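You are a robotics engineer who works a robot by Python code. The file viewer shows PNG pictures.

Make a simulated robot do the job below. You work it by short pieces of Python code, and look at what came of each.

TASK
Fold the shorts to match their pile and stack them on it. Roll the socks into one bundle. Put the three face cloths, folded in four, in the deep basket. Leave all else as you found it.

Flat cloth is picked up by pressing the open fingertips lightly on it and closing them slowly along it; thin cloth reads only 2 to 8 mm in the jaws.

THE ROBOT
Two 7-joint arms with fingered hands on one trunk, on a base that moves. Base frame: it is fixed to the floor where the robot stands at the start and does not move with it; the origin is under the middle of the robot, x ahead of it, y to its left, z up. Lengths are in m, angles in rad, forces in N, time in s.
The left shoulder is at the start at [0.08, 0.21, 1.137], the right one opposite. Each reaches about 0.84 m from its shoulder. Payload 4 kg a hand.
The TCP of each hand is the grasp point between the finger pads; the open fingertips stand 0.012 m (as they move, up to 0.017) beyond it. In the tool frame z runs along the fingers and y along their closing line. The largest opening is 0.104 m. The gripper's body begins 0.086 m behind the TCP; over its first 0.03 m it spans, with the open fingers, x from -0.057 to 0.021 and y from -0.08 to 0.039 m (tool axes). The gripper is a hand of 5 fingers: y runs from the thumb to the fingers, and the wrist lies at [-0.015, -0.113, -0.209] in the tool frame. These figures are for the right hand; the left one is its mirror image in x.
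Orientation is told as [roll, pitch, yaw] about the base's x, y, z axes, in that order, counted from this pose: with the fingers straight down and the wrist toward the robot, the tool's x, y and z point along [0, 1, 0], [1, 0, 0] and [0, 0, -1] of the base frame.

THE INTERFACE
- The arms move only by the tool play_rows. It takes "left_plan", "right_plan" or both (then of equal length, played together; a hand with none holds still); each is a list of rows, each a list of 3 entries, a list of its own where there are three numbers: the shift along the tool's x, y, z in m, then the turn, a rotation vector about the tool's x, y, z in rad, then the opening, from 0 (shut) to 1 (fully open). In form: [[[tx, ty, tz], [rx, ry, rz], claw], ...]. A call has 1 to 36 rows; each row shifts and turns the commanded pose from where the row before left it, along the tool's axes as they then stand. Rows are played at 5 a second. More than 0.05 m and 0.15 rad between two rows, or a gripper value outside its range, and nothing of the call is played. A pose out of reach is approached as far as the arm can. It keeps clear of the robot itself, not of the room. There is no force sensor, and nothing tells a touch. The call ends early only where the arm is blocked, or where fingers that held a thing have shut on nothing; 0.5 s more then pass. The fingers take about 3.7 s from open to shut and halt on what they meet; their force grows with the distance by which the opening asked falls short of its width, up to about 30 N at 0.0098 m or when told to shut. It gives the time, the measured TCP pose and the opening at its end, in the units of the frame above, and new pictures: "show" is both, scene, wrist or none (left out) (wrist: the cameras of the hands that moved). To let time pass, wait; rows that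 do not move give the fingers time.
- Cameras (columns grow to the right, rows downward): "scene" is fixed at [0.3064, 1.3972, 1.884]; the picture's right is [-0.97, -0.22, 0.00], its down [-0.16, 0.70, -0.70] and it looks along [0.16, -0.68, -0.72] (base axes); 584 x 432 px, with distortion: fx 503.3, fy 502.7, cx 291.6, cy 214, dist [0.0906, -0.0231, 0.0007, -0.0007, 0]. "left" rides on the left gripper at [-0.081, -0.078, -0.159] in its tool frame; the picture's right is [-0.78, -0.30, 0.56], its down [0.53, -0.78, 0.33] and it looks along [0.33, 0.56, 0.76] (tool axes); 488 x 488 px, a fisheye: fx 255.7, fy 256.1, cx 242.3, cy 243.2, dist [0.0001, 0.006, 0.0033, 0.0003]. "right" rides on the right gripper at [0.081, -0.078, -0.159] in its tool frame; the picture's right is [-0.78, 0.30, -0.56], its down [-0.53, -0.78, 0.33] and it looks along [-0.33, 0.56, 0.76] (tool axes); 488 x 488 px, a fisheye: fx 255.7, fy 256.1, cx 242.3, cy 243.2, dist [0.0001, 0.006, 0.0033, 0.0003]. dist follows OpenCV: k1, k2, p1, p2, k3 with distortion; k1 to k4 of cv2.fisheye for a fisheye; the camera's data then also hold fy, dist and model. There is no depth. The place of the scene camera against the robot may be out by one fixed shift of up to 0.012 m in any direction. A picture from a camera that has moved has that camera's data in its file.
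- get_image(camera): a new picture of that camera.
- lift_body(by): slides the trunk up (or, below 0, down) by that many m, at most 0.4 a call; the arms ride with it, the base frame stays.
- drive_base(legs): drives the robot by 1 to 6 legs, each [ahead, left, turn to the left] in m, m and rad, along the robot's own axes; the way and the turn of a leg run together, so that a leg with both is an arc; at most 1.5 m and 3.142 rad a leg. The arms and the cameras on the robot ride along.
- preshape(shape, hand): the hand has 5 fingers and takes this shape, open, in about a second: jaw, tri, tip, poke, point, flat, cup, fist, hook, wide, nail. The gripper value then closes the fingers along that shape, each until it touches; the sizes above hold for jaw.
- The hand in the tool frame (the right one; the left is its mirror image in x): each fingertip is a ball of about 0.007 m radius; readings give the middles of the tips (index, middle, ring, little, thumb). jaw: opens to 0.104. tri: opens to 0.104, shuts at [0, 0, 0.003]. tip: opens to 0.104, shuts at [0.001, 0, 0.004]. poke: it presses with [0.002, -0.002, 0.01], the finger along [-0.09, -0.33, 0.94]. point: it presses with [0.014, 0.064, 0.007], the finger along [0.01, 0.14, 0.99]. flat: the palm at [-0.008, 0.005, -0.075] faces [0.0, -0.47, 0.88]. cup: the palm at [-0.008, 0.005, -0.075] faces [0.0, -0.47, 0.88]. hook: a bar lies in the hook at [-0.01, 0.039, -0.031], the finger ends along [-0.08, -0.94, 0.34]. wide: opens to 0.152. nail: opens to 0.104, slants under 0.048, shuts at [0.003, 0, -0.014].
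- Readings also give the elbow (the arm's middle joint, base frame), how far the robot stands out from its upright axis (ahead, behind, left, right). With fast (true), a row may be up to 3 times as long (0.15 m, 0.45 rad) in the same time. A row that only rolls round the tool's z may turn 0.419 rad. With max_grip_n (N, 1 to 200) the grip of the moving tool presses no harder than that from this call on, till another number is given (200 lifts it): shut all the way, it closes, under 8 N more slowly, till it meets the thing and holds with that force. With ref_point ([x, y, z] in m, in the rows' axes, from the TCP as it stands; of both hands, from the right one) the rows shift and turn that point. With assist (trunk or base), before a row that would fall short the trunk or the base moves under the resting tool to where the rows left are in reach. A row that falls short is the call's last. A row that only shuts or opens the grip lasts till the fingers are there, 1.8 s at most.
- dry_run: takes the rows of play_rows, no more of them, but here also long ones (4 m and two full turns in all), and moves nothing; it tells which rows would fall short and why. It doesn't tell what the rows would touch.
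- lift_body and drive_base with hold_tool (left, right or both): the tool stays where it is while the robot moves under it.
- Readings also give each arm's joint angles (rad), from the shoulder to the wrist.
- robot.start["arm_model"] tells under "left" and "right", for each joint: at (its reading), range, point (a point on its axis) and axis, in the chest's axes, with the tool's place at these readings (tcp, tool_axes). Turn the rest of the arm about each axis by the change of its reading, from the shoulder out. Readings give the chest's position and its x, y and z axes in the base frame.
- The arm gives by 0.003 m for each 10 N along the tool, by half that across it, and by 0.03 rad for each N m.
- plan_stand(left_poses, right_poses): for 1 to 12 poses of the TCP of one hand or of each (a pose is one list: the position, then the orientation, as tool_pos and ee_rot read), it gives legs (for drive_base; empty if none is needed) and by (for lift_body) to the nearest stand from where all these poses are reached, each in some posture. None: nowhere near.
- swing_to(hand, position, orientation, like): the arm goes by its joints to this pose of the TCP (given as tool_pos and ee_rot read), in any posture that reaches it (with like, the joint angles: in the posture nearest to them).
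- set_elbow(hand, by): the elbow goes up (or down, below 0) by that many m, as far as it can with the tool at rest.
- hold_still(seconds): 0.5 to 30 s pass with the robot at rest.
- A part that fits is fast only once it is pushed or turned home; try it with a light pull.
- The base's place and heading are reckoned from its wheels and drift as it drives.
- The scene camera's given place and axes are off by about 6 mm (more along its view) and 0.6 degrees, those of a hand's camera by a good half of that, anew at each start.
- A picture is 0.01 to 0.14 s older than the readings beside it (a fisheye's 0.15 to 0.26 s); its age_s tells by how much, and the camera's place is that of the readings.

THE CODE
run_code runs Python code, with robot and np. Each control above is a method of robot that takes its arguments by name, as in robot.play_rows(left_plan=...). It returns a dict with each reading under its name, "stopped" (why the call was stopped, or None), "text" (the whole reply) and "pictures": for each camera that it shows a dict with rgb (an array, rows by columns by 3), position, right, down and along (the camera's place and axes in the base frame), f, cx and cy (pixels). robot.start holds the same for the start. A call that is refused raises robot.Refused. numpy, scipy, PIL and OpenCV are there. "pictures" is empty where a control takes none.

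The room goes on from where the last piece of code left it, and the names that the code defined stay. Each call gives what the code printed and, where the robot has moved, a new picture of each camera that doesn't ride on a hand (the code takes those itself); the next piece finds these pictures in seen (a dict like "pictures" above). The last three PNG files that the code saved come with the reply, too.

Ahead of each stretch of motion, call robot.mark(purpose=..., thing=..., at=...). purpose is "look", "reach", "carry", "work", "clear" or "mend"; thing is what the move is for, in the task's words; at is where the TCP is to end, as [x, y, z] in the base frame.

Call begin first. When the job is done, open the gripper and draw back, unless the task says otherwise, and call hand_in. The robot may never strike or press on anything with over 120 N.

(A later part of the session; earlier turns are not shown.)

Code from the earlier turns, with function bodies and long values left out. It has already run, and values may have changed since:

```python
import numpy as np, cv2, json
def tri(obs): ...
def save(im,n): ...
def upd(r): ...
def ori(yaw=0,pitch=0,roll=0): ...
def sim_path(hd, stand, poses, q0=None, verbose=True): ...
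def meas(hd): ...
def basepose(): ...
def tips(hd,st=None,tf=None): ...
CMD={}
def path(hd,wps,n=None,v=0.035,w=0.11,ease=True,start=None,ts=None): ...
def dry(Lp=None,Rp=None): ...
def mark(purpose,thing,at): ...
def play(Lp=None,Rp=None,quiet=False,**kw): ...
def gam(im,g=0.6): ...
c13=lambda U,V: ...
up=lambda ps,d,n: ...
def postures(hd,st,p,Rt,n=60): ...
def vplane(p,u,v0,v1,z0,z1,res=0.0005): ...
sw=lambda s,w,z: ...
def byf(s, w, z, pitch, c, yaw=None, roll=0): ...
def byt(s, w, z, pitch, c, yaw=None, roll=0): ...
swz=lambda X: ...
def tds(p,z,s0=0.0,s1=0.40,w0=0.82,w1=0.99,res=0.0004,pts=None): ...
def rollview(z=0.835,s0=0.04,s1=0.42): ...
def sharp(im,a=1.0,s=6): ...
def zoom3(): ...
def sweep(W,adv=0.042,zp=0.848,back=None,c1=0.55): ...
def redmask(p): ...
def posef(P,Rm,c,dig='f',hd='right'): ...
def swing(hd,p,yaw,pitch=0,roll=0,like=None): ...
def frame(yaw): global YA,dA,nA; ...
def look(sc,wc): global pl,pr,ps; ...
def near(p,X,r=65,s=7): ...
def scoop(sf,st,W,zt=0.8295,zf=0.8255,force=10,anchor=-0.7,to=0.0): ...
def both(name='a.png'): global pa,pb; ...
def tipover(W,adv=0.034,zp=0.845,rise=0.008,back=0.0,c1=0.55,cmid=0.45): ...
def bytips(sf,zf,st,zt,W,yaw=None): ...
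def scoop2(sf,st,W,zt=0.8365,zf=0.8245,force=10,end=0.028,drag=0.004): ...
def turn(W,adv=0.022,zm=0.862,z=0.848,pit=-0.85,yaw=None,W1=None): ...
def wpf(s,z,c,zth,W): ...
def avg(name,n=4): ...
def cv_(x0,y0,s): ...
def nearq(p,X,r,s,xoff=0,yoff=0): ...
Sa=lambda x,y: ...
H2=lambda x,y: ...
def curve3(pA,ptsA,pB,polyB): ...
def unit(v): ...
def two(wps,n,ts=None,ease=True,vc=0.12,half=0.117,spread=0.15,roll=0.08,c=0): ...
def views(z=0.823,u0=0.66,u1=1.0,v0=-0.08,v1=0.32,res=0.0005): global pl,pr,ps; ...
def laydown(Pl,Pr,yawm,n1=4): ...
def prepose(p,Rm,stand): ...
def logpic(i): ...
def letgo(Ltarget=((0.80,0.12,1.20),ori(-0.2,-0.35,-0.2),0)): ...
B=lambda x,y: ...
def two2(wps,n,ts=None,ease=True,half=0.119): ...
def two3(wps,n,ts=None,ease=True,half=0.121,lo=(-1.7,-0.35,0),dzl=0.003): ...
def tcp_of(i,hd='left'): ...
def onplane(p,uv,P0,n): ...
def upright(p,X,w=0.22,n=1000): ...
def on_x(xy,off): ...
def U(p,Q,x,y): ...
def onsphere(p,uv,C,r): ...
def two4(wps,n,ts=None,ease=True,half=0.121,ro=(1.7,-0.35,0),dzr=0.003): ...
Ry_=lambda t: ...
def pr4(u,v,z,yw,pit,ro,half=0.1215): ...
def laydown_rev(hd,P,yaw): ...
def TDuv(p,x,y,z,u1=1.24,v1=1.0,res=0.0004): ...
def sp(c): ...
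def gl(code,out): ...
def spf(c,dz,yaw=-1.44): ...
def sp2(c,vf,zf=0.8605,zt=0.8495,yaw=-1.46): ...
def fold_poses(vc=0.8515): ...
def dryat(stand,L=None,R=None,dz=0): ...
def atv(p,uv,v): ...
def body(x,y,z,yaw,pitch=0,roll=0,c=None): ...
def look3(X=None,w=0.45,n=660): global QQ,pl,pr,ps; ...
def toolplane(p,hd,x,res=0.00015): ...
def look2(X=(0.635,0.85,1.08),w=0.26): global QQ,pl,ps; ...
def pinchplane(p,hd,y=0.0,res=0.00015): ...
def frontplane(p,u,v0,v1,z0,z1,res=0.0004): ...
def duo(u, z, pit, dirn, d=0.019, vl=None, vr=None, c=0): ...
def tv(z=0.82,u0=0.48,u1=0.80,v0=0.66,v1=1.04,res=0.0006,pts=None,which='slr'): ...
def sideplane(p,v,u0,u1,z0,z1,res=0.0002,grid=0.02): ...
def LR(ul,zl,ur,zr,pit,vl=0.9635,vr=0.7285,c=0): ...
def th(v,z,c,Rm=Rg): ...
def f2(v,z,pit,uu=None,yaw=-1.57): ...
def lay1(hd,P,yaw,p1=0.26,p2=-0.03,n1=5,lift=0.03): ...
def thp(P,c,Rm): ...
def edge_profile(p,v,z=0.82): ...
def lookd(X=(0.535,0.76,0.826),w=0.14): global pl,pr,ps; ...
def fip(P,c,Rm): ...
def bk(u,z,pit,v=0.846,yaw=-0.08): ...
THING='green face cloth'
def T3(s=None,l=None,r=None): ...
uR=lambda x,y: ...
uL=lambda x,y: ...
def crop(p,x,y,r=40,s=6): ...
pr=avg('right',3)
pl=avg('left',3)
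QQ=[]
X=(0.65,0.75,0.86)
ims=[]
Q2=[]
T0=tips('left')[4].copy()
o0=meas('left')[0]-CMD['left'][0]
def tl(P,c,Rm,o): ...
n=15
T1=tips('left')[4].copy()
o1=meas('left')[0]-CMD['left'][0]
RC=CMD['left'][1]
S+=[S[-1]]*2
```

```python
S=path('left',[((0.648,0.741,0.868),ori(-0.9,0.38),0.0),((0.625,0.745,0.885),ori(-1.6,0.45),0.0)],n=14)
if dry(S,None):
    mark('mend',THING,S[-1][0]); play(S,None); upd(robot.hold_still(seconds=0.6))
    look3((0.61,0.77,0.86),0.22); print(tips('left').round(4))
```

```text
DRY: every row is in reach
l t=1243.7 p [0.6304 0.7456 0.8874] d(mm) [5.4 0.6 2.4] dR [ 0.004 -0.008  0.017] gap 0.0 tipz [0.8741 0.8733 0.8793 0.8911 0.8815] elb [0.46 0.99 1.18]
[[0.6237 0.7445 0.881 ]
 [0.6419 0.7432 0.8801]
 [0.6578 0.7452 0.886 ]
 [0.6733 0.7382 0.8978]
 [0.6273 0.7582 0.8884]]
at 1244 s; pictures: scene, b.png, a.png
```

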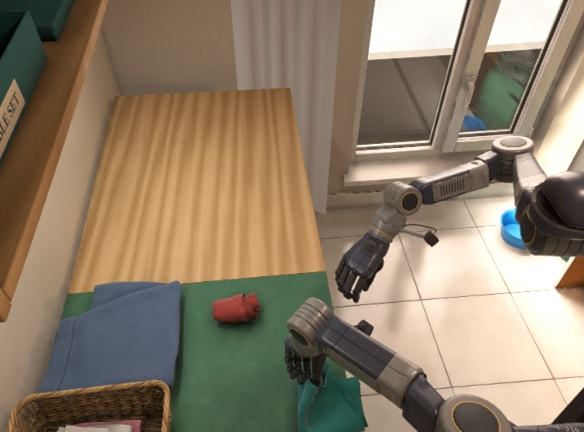

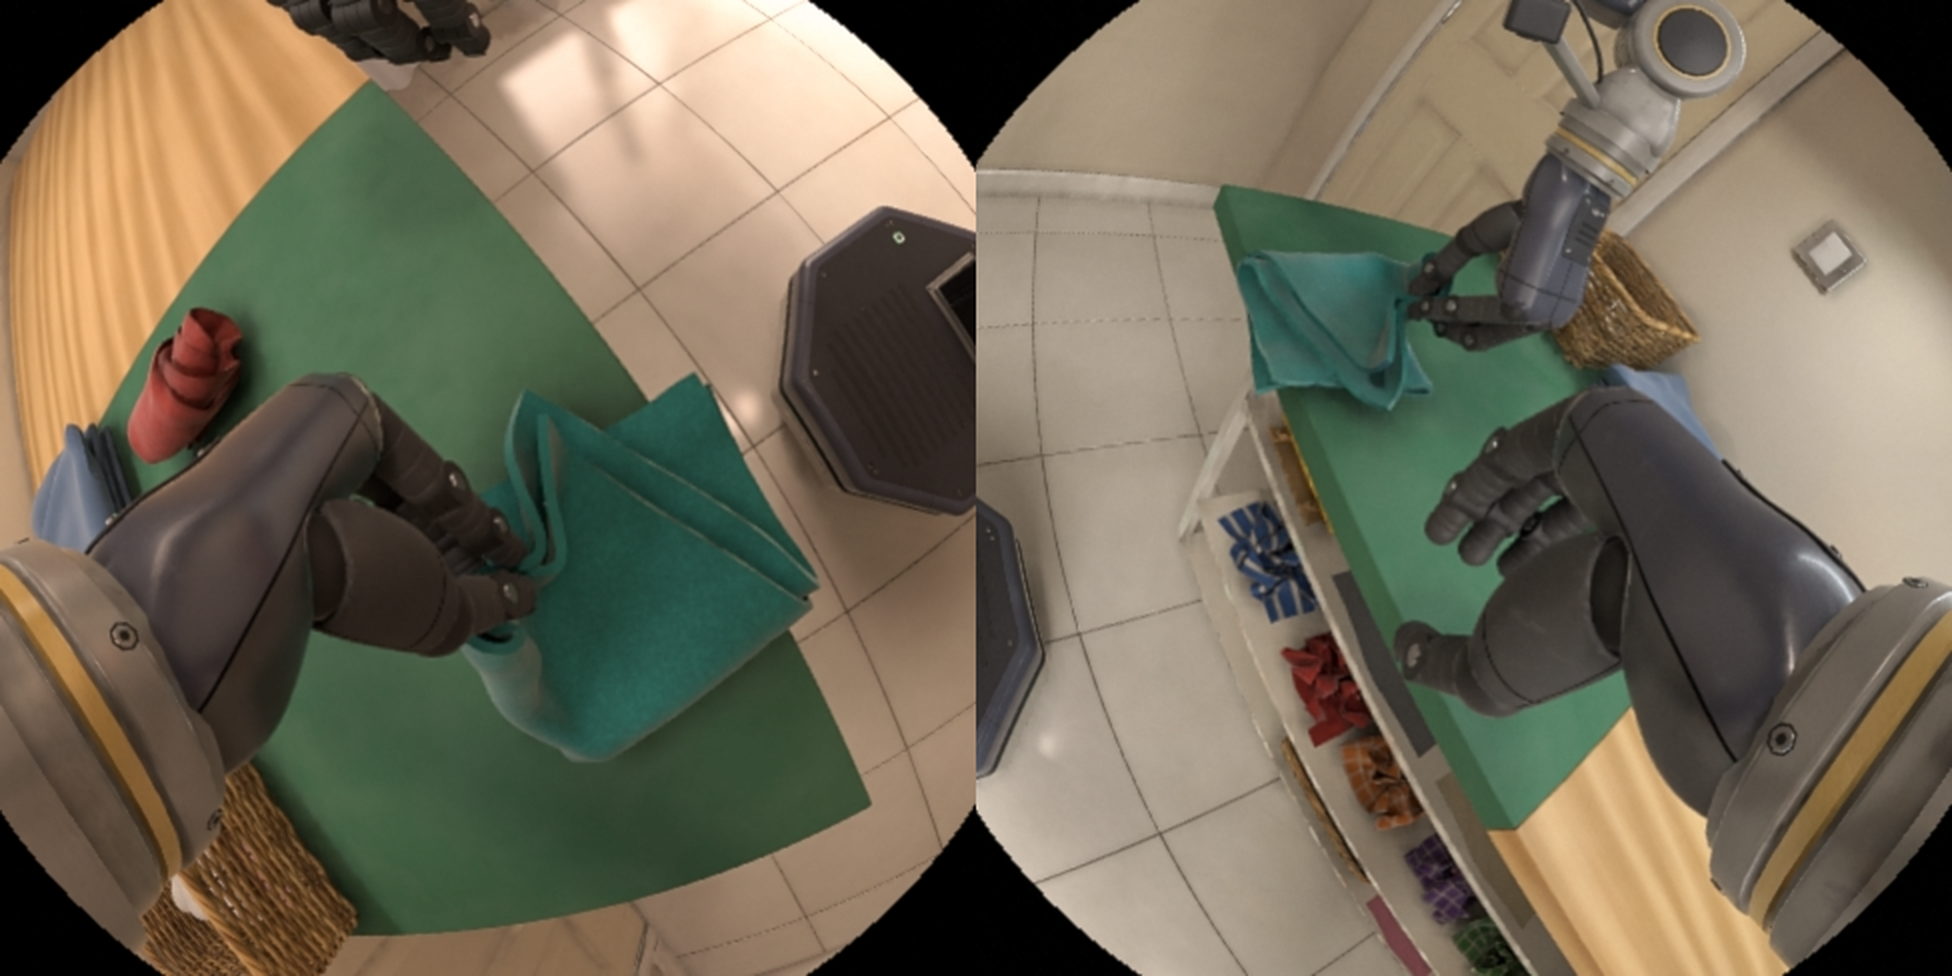

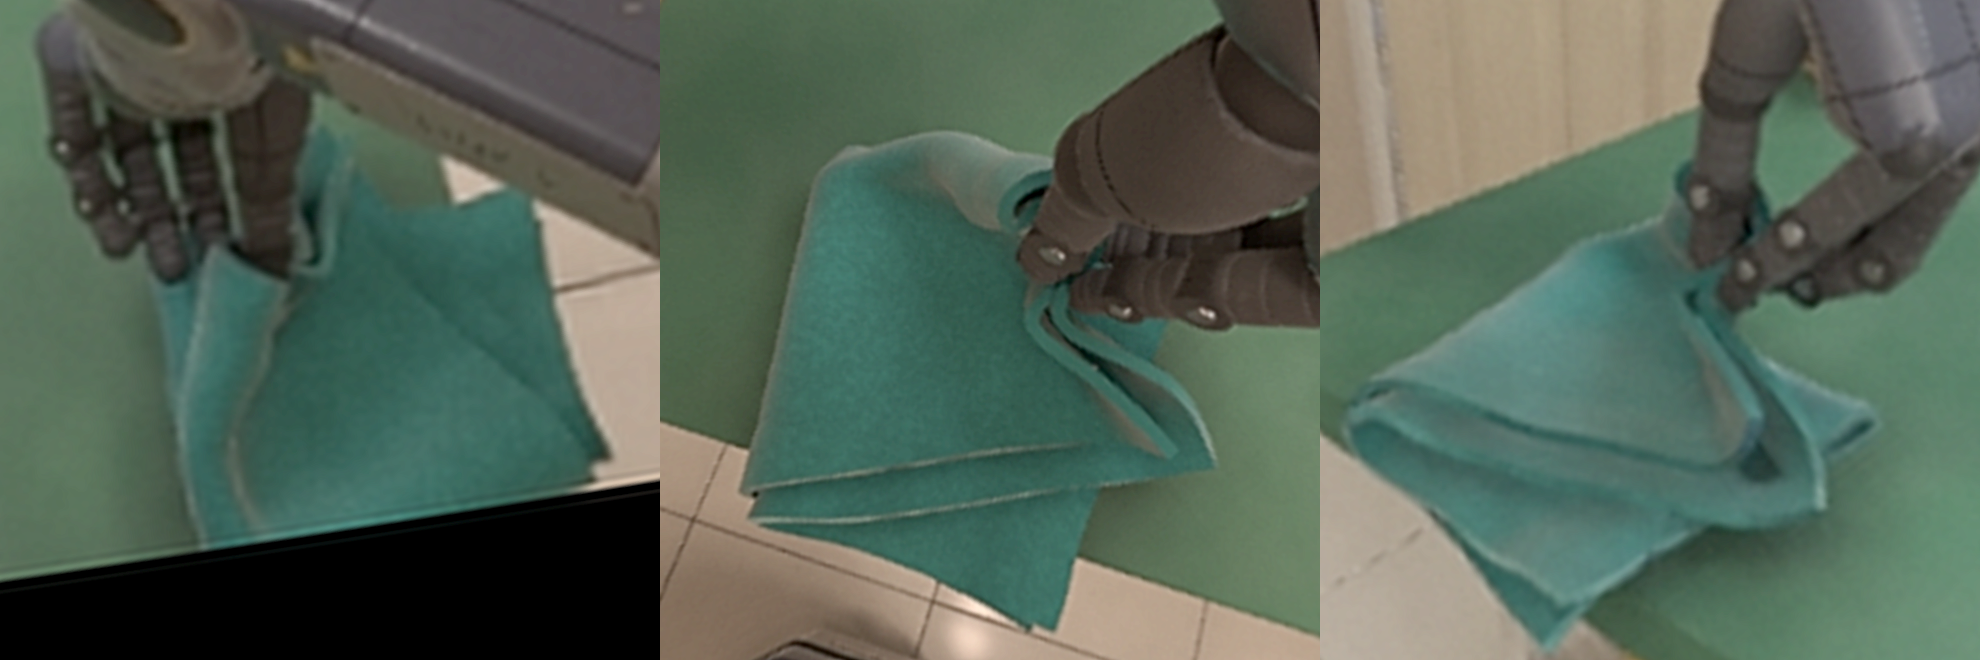

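```python
S=path('left',[((0.608,0.772,0.908),ori(-2.3,0.45),0.0)],n=10)
if dry(S,None):
    mark('mend',THING,S[-1][0]); play(S,None); upd(robot.hold_still(seconds=0.8))
    look3((0.60,0.78,0.87),0.22); print(tips('left').round(4))
```

```text
DRY: every row is in reach
l t=1246.8 p [0.6129 0.7731 0.9102] d(mm) [4.9 1.1 2.2] dR [ 0.009 -0.006  0.013] gap 0.0 tipz [0.897  0.8981 0.9018 0.9134 0.905 ] elb [0.46 1.02 1.2 ]
[[0.6073 0.7764 0.9039]
 [0.6201 0.7641 0.905 ]
 [0.6337 0.7548 0.9087]
 [0.641  0.7393 0.9203]
 [0.6185 0.7851 0.9119]]
at 1248 s; pictures: scene, b.png, a.png
```

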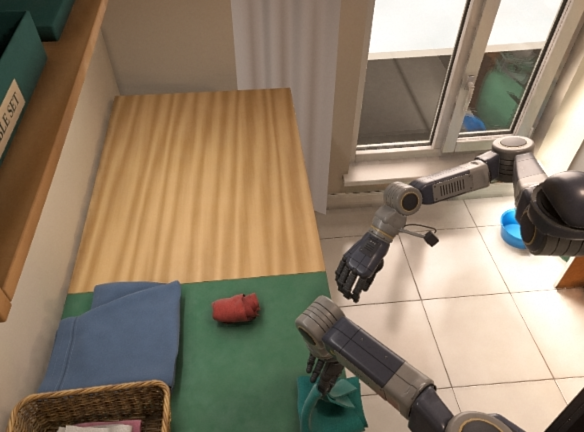

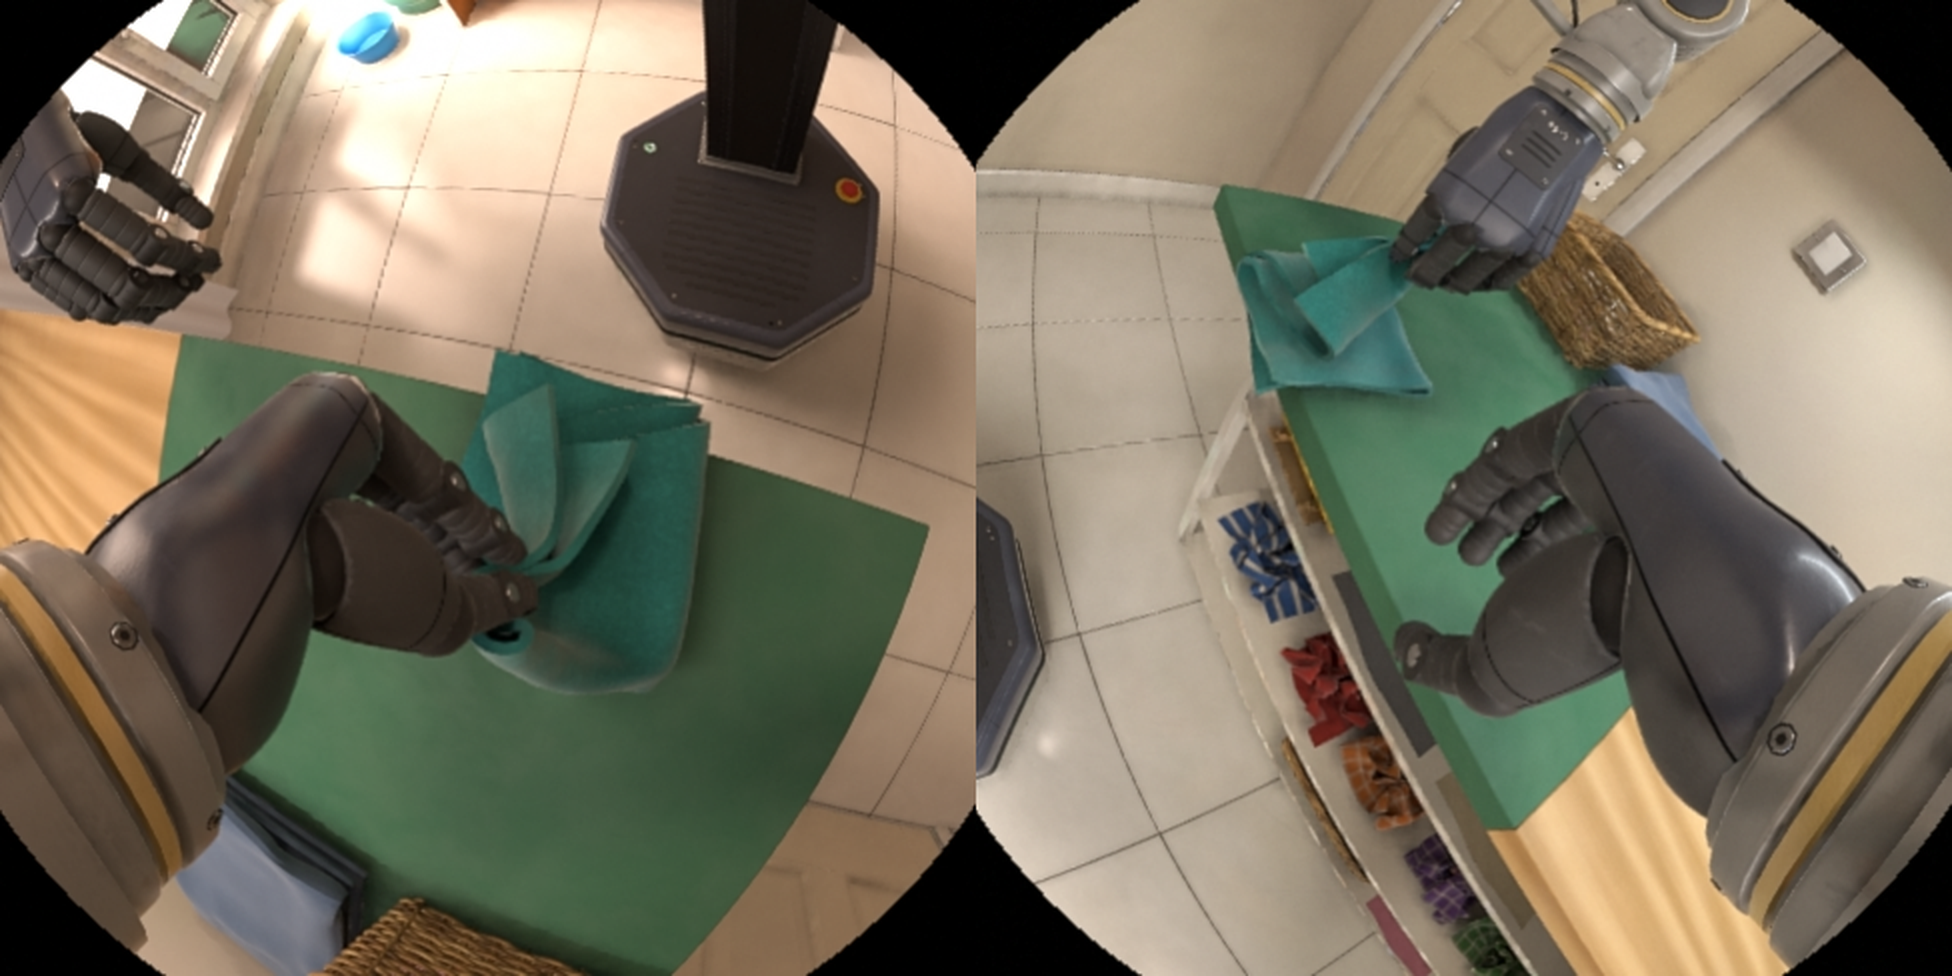

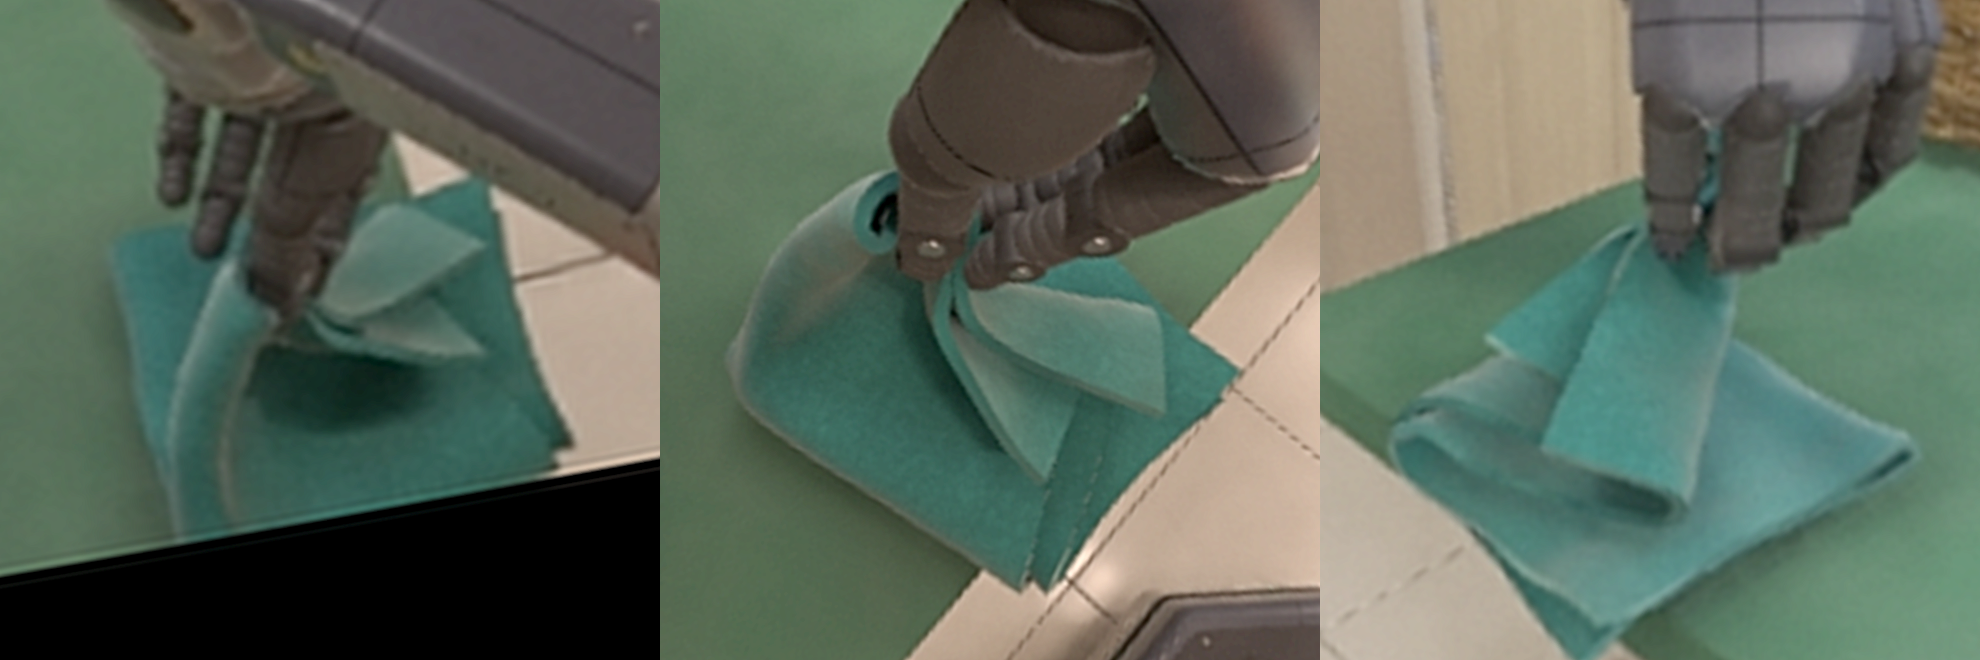

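```python
print('P1',T3((483,243),(1163,413),(1543,447)))
print('P2',T3((485,353),(1043,483),(1485,341)))
print('P1 bend',T3((400,207),(1158,310),(1688,500)))
print('P2 edge',T3((430,295),(1075,400)))
print('hem1',T3((395,295),(1030,355),(1590,330)))
print('hem2',T3((395,357),(965,390),(1560,280)))
print('conv',T3((320,312),(945,300),(1635,230)))
print('fold near top',T3(None,(1022,588),(1400,410)),'fold near low',T3(None,(1050,590),(1392,440)))
print('low corner',T3((487,182),(1243,375),(1608,622)))
st=tuple(basepose()[:3])+(1.186,)
def RH(tilt,rot):  # z points ahead and down by tilt; rot=0: fingers on top, rot=1.57: fingers on the left
    z=np.array([np.cos(tilt),0,-np.sin(tilt)]); y0=np.array([np.sin(tilt),0,np.cos(tilt)]); y=np.cos(rot)*y0+np.sin(rot)*np.array([0,1,0.]); return np.c_[np.cross(y,z),y,z]
print(np.round(RH(0.52,0)-ori(0,-1.05),2))
for tilt in (0.4,0.7):
    P=path('right',[((0.50,0.77,0.90),RH(tilt,1.57),0.4),((0.555,0.78,0.885),RH(tilt,1.57),0),((0.55,0.90,0.935),RH(tilt,1.9),0),((0.548,0.81,0.925),RH(tilt,1.1),0),((0.545,0.745,0.85),RH(tilt,0.3),0)],n=20)
    sim_path('right',st,[p[:2] for p in P[1::2]]); dry(None,P)
```

```text
P1 (array([0.5393, 0.7609, 0.8627]), [0.0006, 0.0006, 0.0012])
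P2 (array([0.5533, 0.8057, 0.8744]), [0.0011, 0.0007, 0.0016])
P1 bend (array([0.5629, 0.7289, 0.8476]), [0.0042, 0.0019, 0.0023])
P2 edge (array([0.5642, 0.7787, 0.8721]), [0.0006, 0.0006])
hem1 (array([0.5785, 0.7803, 0.8805]), [0.002, 0.0046, 0.0039])
hem2 (array([0.5856, 0.8035, 0.8867]), [0.0011, 0.0039, 0.0034])
conv (array([0.606 , 0.7894, 0.9033]), [0.0017, 0.0028, 0.0031])
fold near top (array([0.535 , 0.8339, 0.8424]), [0.0009, 0.0009]) fold near low (array([0.5271, 0.8279, 0.8369]), [0.0008, 0.0008])
low corner (array([0.5248, 0.7206, 0.8304]), [0.0027, 0.0023, 0.001])
[[-0. -0.  0.]
 [ 0.  0.  0.]
 [ 0.  0.  0.]]
right [0.5   0.586 0.92 ] err 0.000 0.00 q [ 1.68  1.3  -1.77  2.03  1.63 -0.71 -0.64] elbow [0.12 0.34 1.11]
right [0.5   0.655 0.918] err 0.000 0.00 q [ 1.6   1.22 -1.92  2.21  1.01 -0.55 -0.39] elbow [0.14 0.35 1.09]
right [0.5   0.724 0.912] err 0.000 0.00 q [ 1.58  0.93 -2.15  2.27  0.31 -0.57 -0.43] elbow [0.15 0.38 1.01]
right [0.5   0.769 0.901] err 0.000 0.00 q [ 1.61  0.8  -2.39  2.19 -0.2  -0.4  -0.54] elbow [0.15 0.41 0.99]
right [0.552 0.86  0.917] err 0.000 0.00 q [ 0.85  0.67 -1.81  2.02  0.02 -0.8  -0.78] elbow [0.28 0.48 0.95]
right [0.549 0.881 0.934] err 0.000 0.00 q [ 0.8   0.53 -1.74  2.02 -0.08 -0.8  -0.72] elbow [0.26 0.51 0.93]
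right [0.548 0.819 0.927] err 0.000 0.00 q [ 1.61  0.45 -2.32  2.03 -0.45 -0.33 -0.26] elbow [0.15 0.49 0.92]
right [0.547 0.778 0.903] err 0.000 0.00 q [ 1.74  0.55 -2.54  1.89 -1.76 -0.48  1.4 ] elbow [0.13 0.46 0.94]
right [0.545 0.753 0.865] err 0.000 0.00 q [ 1.33  0.68 -2.53  1.7  -1.67 -1.08  1.81] elbow [0.21 0.43 0.96]
right [0.545 0.745 0.85 ] err 0.000 0.00 q [ 1.19  0.69 -2.54  1.62 -1.6  -1.26  1.92] elbow [0.23 0.44 0.97]
DRY: every row is in reach
right [0.5  0.59 0.92] err 0.000 0.00 q [ 1.66  1.3  -1.77  2.02  1.64 -0.72 -0.63] elbow [0.12 0.34 1.11]
right [0.5   0.666 0.917] err 0.000 0.00 q [ 1.51  1.26 -1.88  2.18  1.13 -0.6  -0.4 ] elbow [0.17 0.34 1.1 ]
right [0.5   0.739 0.909] err 0.000 0.00 q [ 1.34  1.06 -1.98  2.24  0.57 -0.67 -0.38] elbow [0.21 0.37 1.05]
right [0.538 0.776 0.889] err 0.000 0.00 q [ 1.14  1.01 -1.98  2.08  0.4  -0.59 -0.52] elbow [0.26 0.39 1.03]
right [0.55  0.893 0.932] err 0.000 0.00 q [ 0.47  1.12 -1.61  1.93  0.6  -0.98 -0.55] elbow [0.4  0.49 1.06]
right [0.549 0.871 0.933] err 0.000 0.00 q [ 0.66  0.9  -1.65  2.02  0.31 -0.92 -0.38] elbow [0.34 0.47 1.  ]
right [0.548 0.813 0.926] err 0.000 0.00 q [ 1.2   0.61 -1.94  2.11 -0.   -0.68 -0.22] elbow [0.22 0.46 0.94]
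right [0.547 0.776 0.9  ] err 0.000 0.00 q [ 1.76  0.49 -2.41  2.05 -0.6  -0.44  0.4 ] elbow [0.13 0.48 0.93]
right [0.545 0.752 0.864] err 0.000 0.00 q [ 1.61  0.6  -2.5   1.92 -1.25 -0.7   1.38] elbow [0.15 0.45 0.95]
right [0.545 0.745 0.85 ] err 0.000 0.00 q [ 1.44  0.66 -2.49  1.86 -1.27 -0.9   1.59] elbow [0.18 0.43 0.96]
DRY: every row is in reach
at 1248 s; pictures: scene
```

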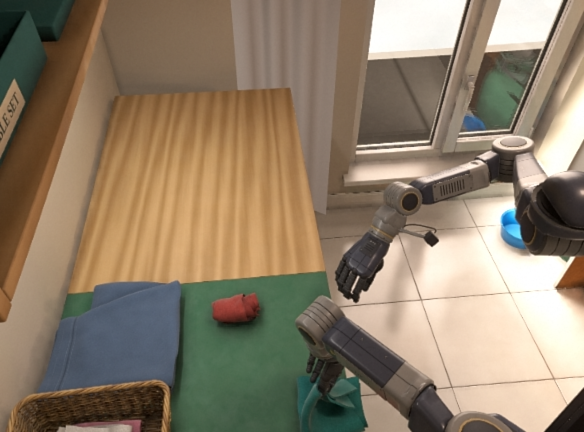

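```python
Lp=path('left',[((0.622,0.752,0.893),ori(-1.6,0.42),0.0)],n=12)
Rp=path('right',[((0.485,0.68,0.905),ori(0.1,-0.45,0.5),0.4)],n=12)
if dry(Lp,Rp):
    mark('mend',THING,Lp[-1][0]); play(Lp,Rp); upd(robot.hold_still(seconds=0.8))
    look3((0.58,0.75,0.865),0.22); print(tips('left').round(4))
```

```text
DRY: every row is in reach
l t=1250.9 p [0.6273 0.7526 0.8946] d(mm) [5.3 0.6 1.6] dR [ 0.004 -0.01   0.016] gap 0.0 tipz [0.8814 0.8813 0.8865 0.8986 0.8888] elb [0.46 1.01 1.19]
r t=1250.9 p [0.4838 0.6786 0.9055] d(mm) [-1.2 -1.4  0.5] dR [0.003 0.001 0.008] gap 0.0403 tipz [0.9104 0.9025 0.8989 0.9018 0.8832] elb [0.08 0.37 1.07]
[[0.6207 0.7514 0.8886]
 [0.6381 0.7508 0.8885]
 [0.6548 0.7522 0.8937]
 [0.6702 0.7455 0.9058]
 [0.6254 0.7658 0.896 ]]
at 1252 s; pictures: scene, b.png, a.png
```

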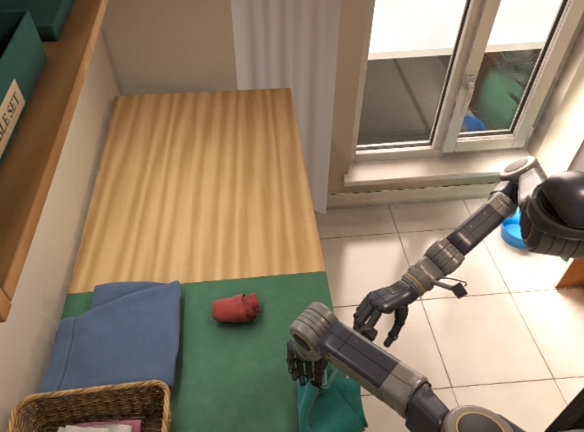

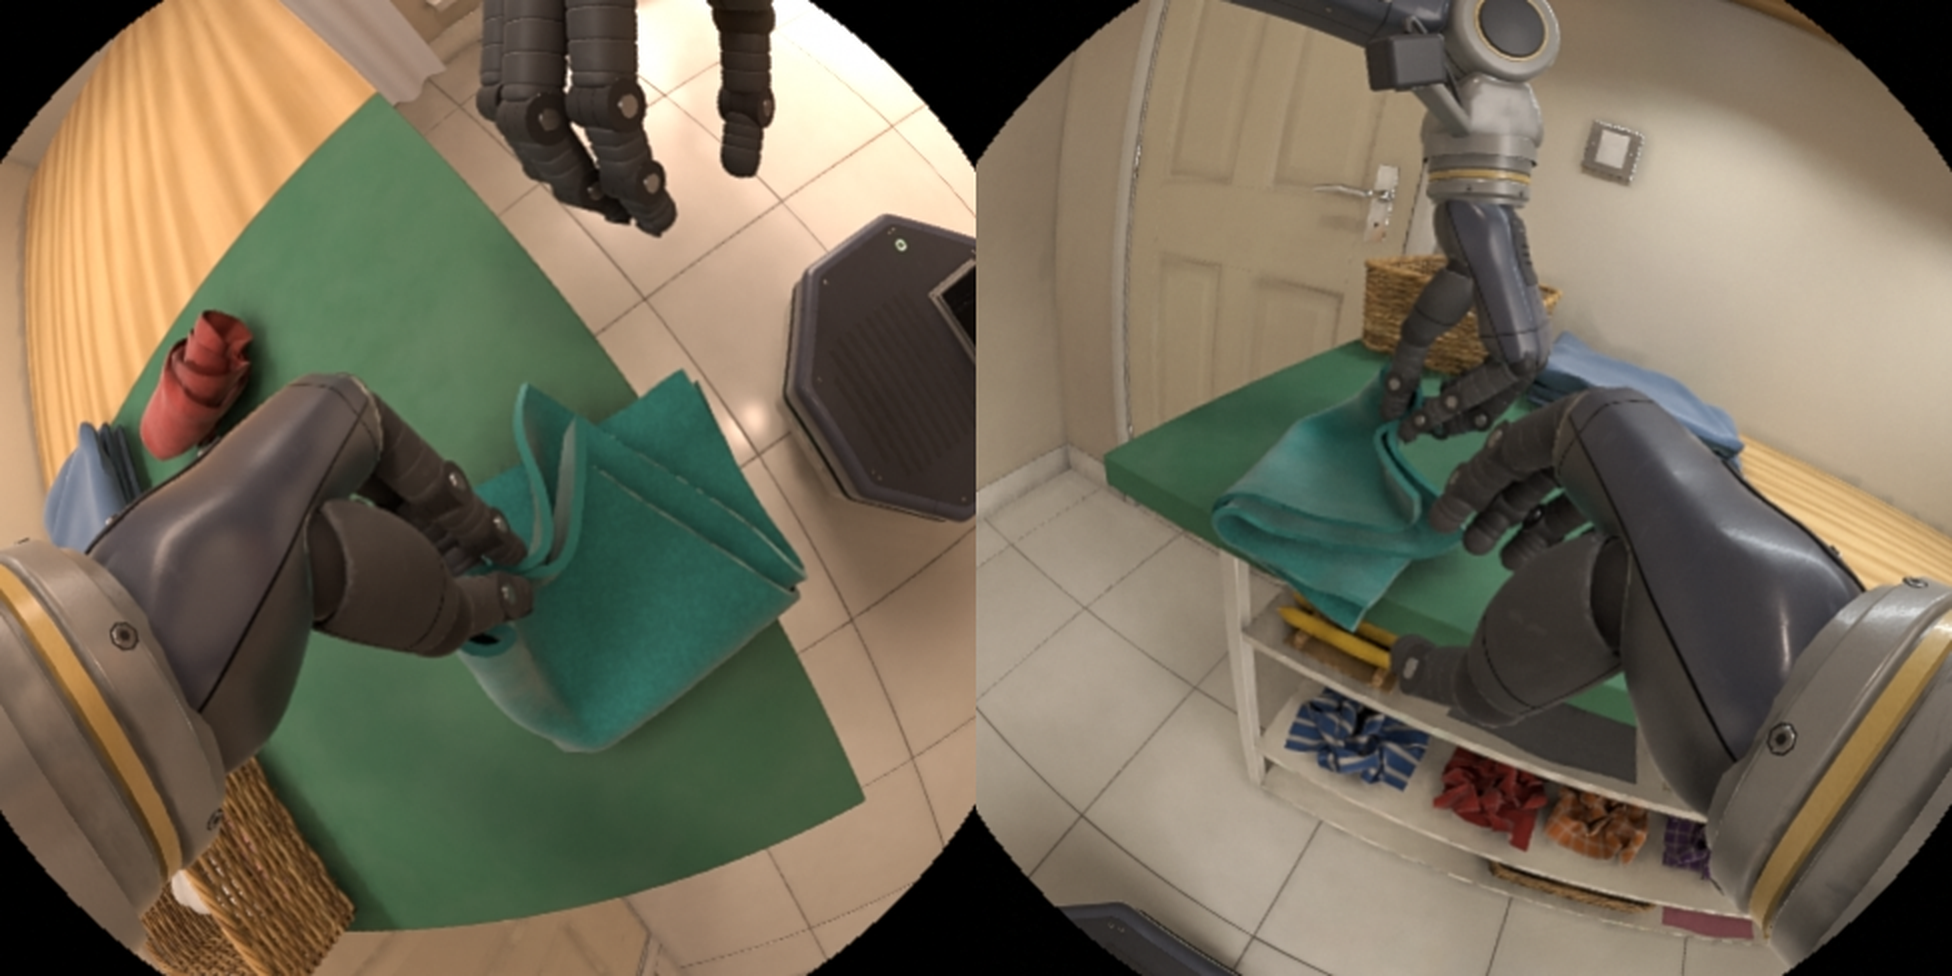

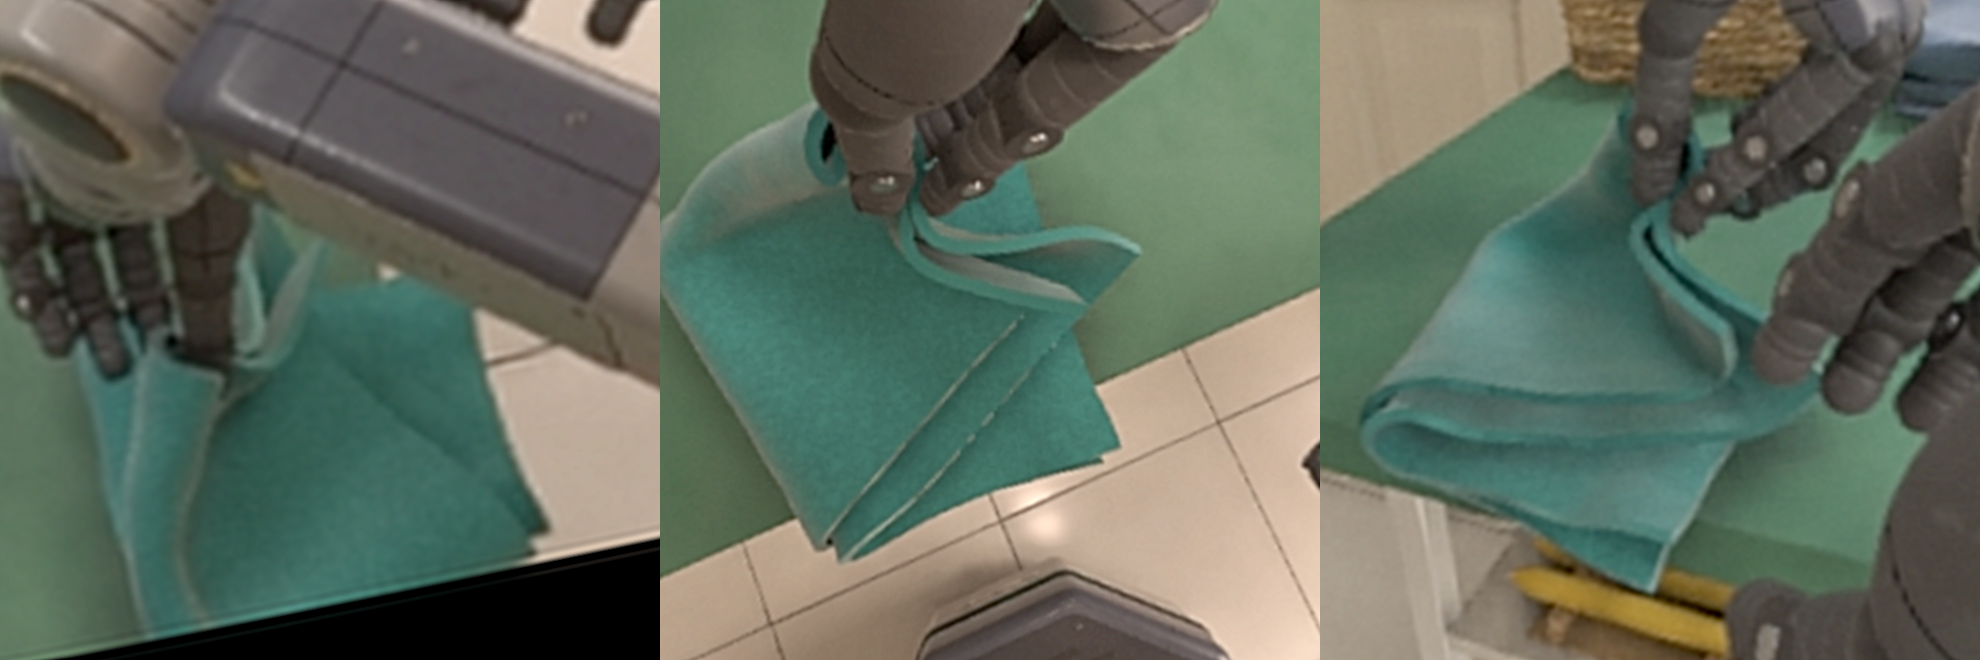

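```python
print('P2',T3((325,243),(1087,305),(1728,335)),T3(None,(1087,305),(1728,335)))
h2L=[U(pl,QQ[1],x-660,y) for x,y in[(1087,305),(1040,300),(980,288),(930,268),(905,240)]]
h2R=[U(pr,QQ[2],x-1320,y) for x,y in[(1735,345),(1728,335),(1700,310),(1665,280),(1638,245),(1640,215)]]
print('hem2'); curve3(pl,h2L,pr,h2R)
h1L=[U(pl,QQ[1],x-660,y) for x,y in[(1085,232),(1030,243),(980,245),(935,235)]]
h1R=[U(pr,QQ[2],x-1320,y) for x,y in[(1810,355),(1765,325),(1720,295),(1680,265),(1655,235)]]
print('hem1'); curve3(pl,h1L,pr,h1R)
e1L=[U(pl,QQ[1],x-660,y) for x,y in[(1140,250),(1115,278),(1088,305),(1050,345),(990,420),(900,510)]]
e1R=[U(pr,QQ[2],x-1320,y) for x,y in[(1835,360),(1815,392),(1780,420),(1735,437),(1640,437),(1530,440),(1440,432),(1400,420)]]
print('edge1'); curve3(pl,e1L,pr,e1R)
e2L=[U(pl,QQ[1],x-660,y) for x,y in[(1022,320),(960,385),(900,460),(840,535)]]
e2R=[U(pr,QQ[2],x-1320,y) for x,y in[(1730,345),(1728,375),(1690,398),(1600,398),(1500,395),(1420,385),(1380,395)]]
print('edge2'); curve3(pl,e2L,pr,e2R)
print(pl['position'],pr['position'])
```

```text
P2 (array([0.5734, 0.7208, 0.8737]), [0.0018, 0.0021, 0.0005]) (array([0.5734, 0.72  , 0.8745]), [0.0012, 0.0012])
hem2
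[0.5742 0.7185 0.8704] 0.0011 0
[0.5811 0.7322 0.8752] 0.0 54
[0.5916 0.7486 0.8778] 0.0001 110
[0.5987 0.761  0.8954] 0.0 194
[0.6191 0.7646 0.8678] 0.0001 138
hem1
[0.6009 0.7045 0.8566] 0.0 16
[0.6021 0.726  0.8666] 0.0001 86
[0.6061 0.7426 0.8728] 0.0001 138
[0.6141 0.755  0.8754] 0.0 173
edge1
[0.5865 0.6905 0.8604] 0.0002 4
[0.5831 0.6985 0.8457] 0.0001 25
[0.5789 0.7097 0.8361] 0.0 44
[0.5708 0.7287 0.8325] 0.0003 71
[0.5534 0.7611 0.8357] 0.0003 118
[0.5364 0.8034 0.8384] 0.0002 177
edge2
[0.583  0.7357 0.839 ] 0.0 38
[0.5694 0.7664 0.8397] 0.0002 89
[0.5525 0.7961 0.845 ] 0.0002 142
[0.5371 0.8233 0.8496] 0.0 191
[0.5476 0.7636 1.0698] [0.3415 0.6571 1.0298]
at 1252 s; pictures: none, as the robot has not moved
```

```python
oo=np.array([0.005,0.001,0.002])
def F(u_,v,z,yaw,pit): return (np.array([u_,v,z])-oo,ori(yaw,pit),0.0)
Lp=path('left',[F(0.627,0.777,0.914,-1.9,0.4),F(0.631,0.817,0.939,-2.05,0.3),F(0.634,0.866,0.947,-2.0,0.12),F(0.637,0.915,0.933,-1.9,-0.1)],n=18)
if dry(Lp,None):
    mark('mend',THING,Lp[-1][0]); play(Lp,None); upd(robot.hold_still(seconds=0.8))
    look3((0.59,0.84,0.87),0.26); print(tips('left').round(4))
```

```text
DRY: every row is in reach
l t=1256.1 p [0.6344 0.9152 0.9341] d(mm) [2.4 1.2 3.1] dR [ 0.007 -0.013  0.011] gap 0.0 tipz [0.9224 0.9233 0.9262 0.9399 0.922 ] elb [0.43 1.19 1.15]
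[[0.6275 0.9115 0.9296]
 [0.6429 0.9065 0.9305]
 [0.6603 0.9057 0.9335]
 [0.675  0.9011 0.9472]
 [0.6362 0.9256 0.9292]]
at 1257 s; pictures: scene, b.png, a.png
```

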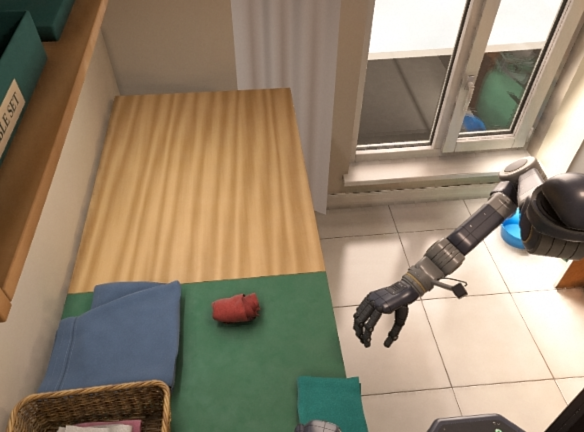

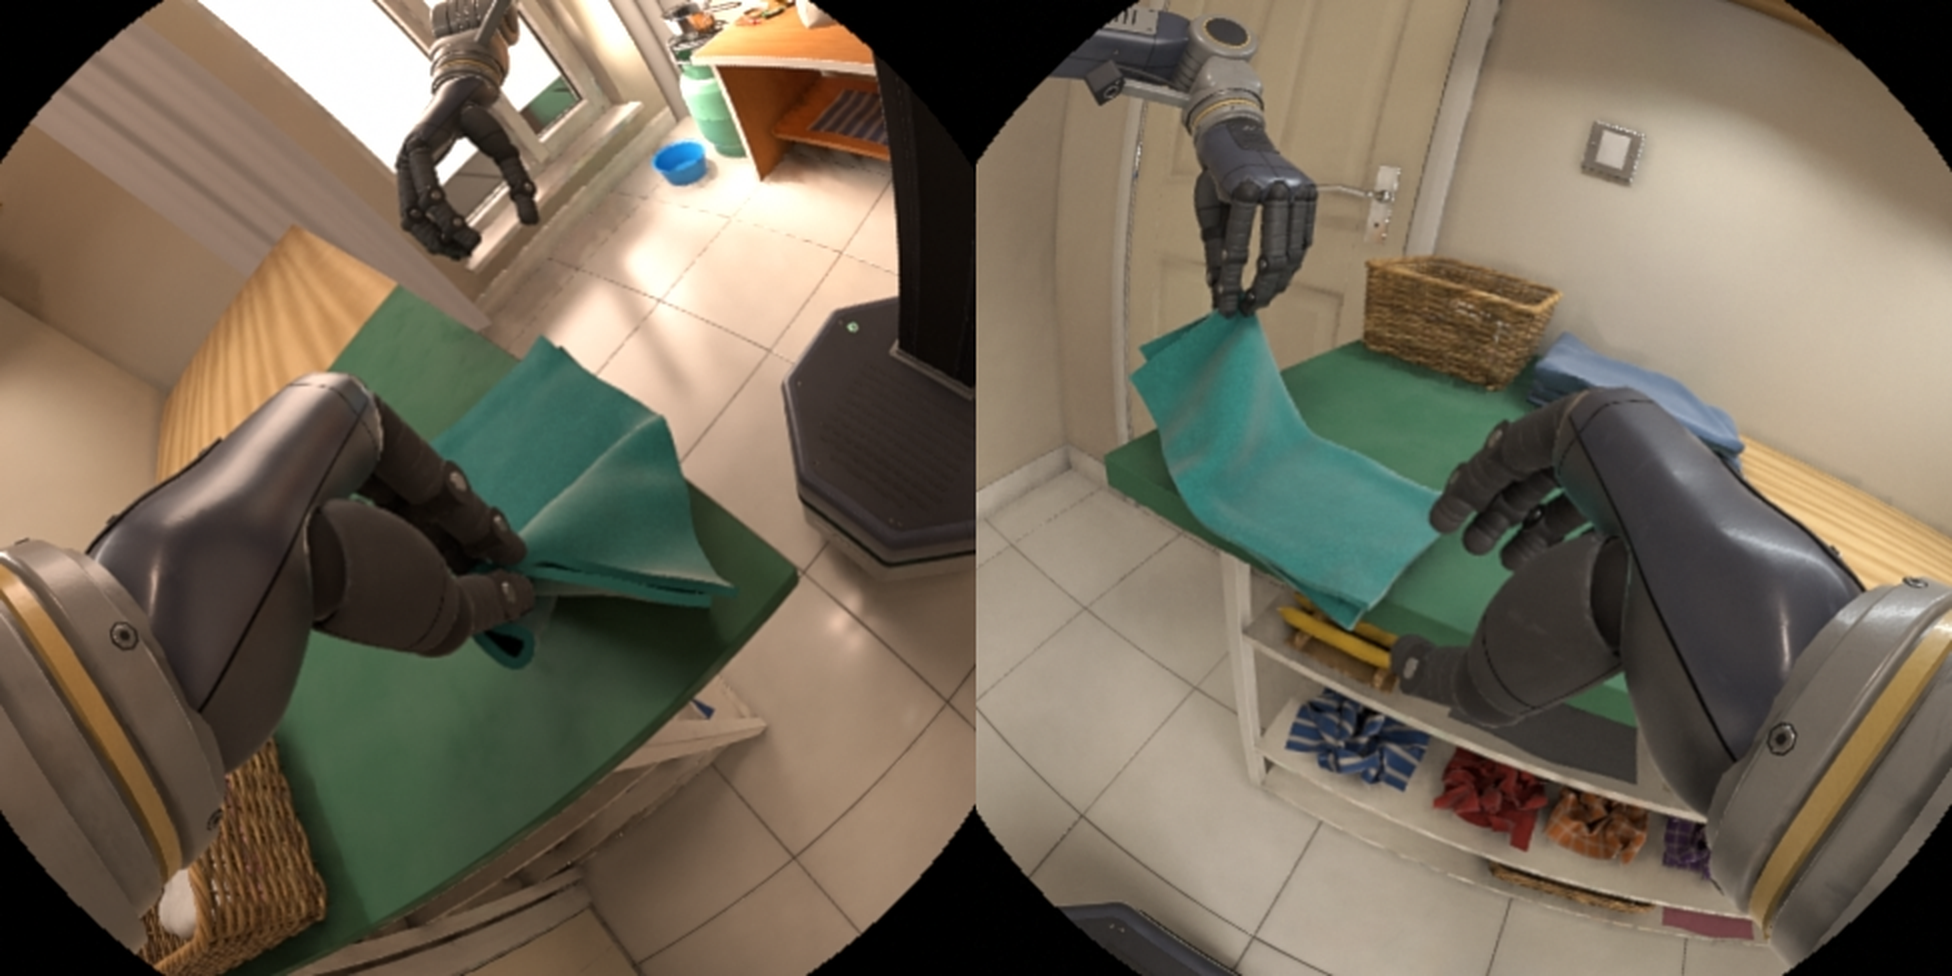

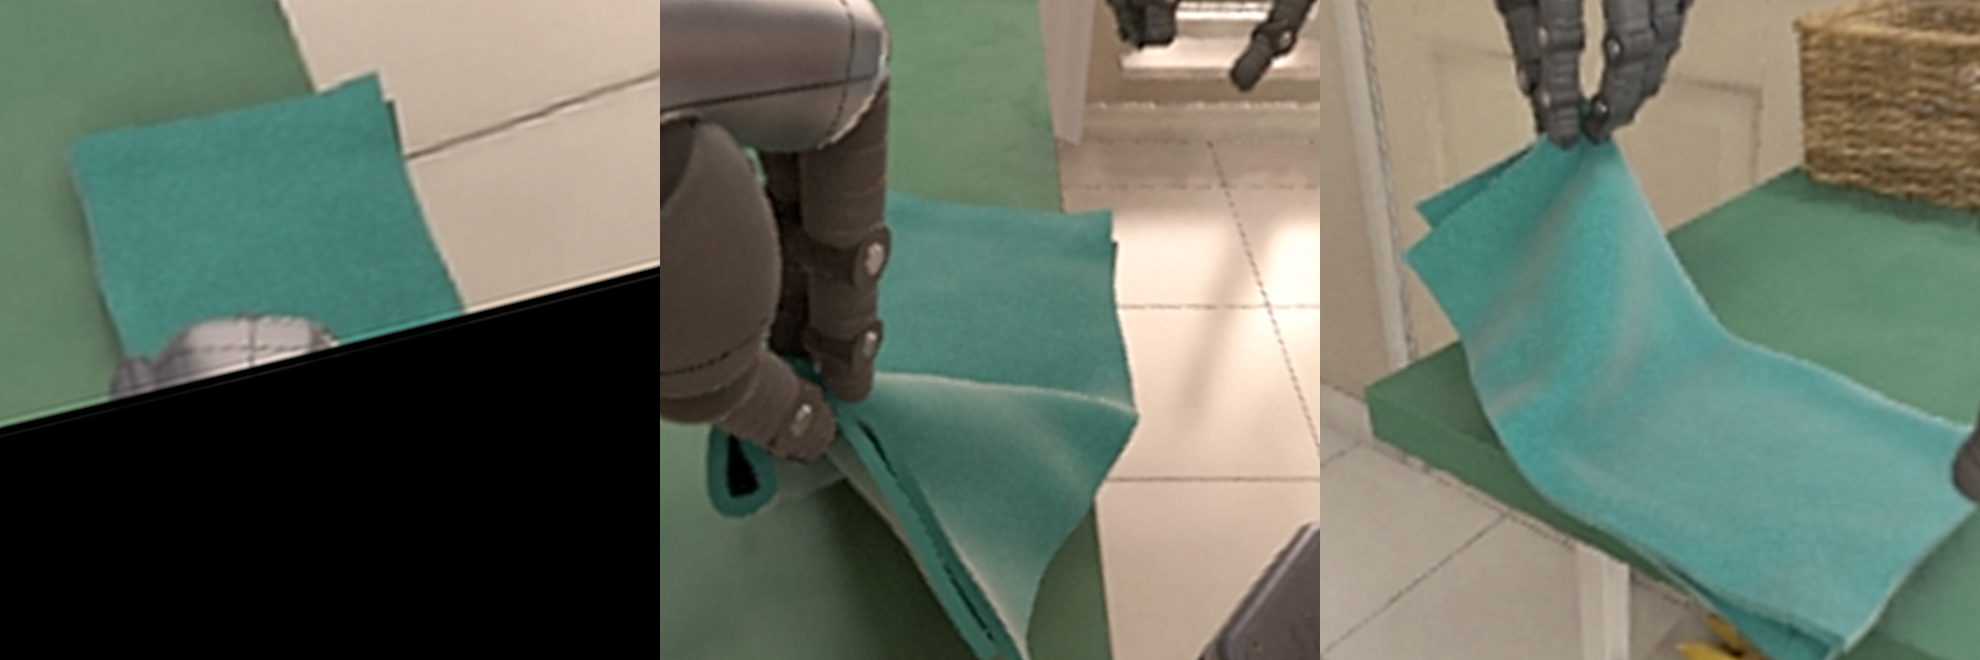

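```python
P1=tri([(pl,H2(733,591)),(pr,H2(1131-976,377))]); P2=tri([(pl,H2(709,604)),(pr,H2(1141-976,350))]); print(P1,P2)
e1L=[H2(*q) for q in[(718,577),(703,555),(693,520),(684,475),(668,425)]]
e1R=[H2(x-976,y) for x,y in[(1131,377),(1148,410),(1160,435),(1168,470),(1185,505),(1205,530),(1250,555)]]
print('near edge'); curve3(pl,e1L,pr,e1R)
h1L=[H2(*q) for q in[(680,582),(630,574),(580,567)]]
h1R=[H2(x-976,y) for x,y in[(1131,377),(1165,350),(1195,325),(1215,310)]]
print('hem'); curve3(pl,h1L,pr,h1R)
print('low corner',T3((377,73),(1111,211),(1842,645)))
```

```text
(array([0.5786, 0.9695, 0.8735]), [0.0011, 0.0011]) (array([0.5897, 0.971 , 0.892 ]), [0.0004, 0.0004])
near edge
[0.5787 0.9531 0.8538] 0.0 29
[0.5734 0.9225 0.8092] 0.0 92
[0.5624 0.9046 0.8122] 0.0 103
[0.5478 0.8896 0.8285] 0.0001 100
[0.5308 0.8627 0.8338] 0.0 119
hem
[0.5918 0.9548 0.8897] 0.0001 60
[0.6026 0.9427 0.9032] 0.0001 109
[0.6132 0.9319 0.9165] 0.0 158
low corner (array([0.5244, 0.7215, 0.8323]), [0.0009, 0.0022, 0.0017])
at 1257 s; pictures: none, as the robot has not moved
```

```python
oo=np.array([0.004,0.001,0.002])
Lp=path('left',[F(0.636,0.868,0.947,-1.35,0.2),F(0.634,0.820,0.941,-0.95,0.42)],n=13)
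if dry(Lp,None):
    mark('mend',THING,Lp[-1][0]); play(Lp,None); upd(robot.hold_still(seconds=0.8))
    look3((0.59,0.82,0.875),0.26); print(tips('left').round(4))
```

```text
DRY: every row is in reach
l t=1260.0 p [0.6339 0.8196 0.9414] d(mm) [3.9 0.6 2.4] dR [ 0.005 -0.012  0.011] gap 0.0 tipz [0.9292 0.9285 0.9334 0.9455 0.9358] elb [0.46 1.08 1.25]
[[0.6294 0.8133 0.9367]
 [0.644  0.823  0.936 ]
 [0.6559 0.835  0.9409]
 [0.6722 0.839  0.953 ]
 [0.6267 0.8295 0.9433]]
at 1261 s; pictures: scene, b.png, a.png
```

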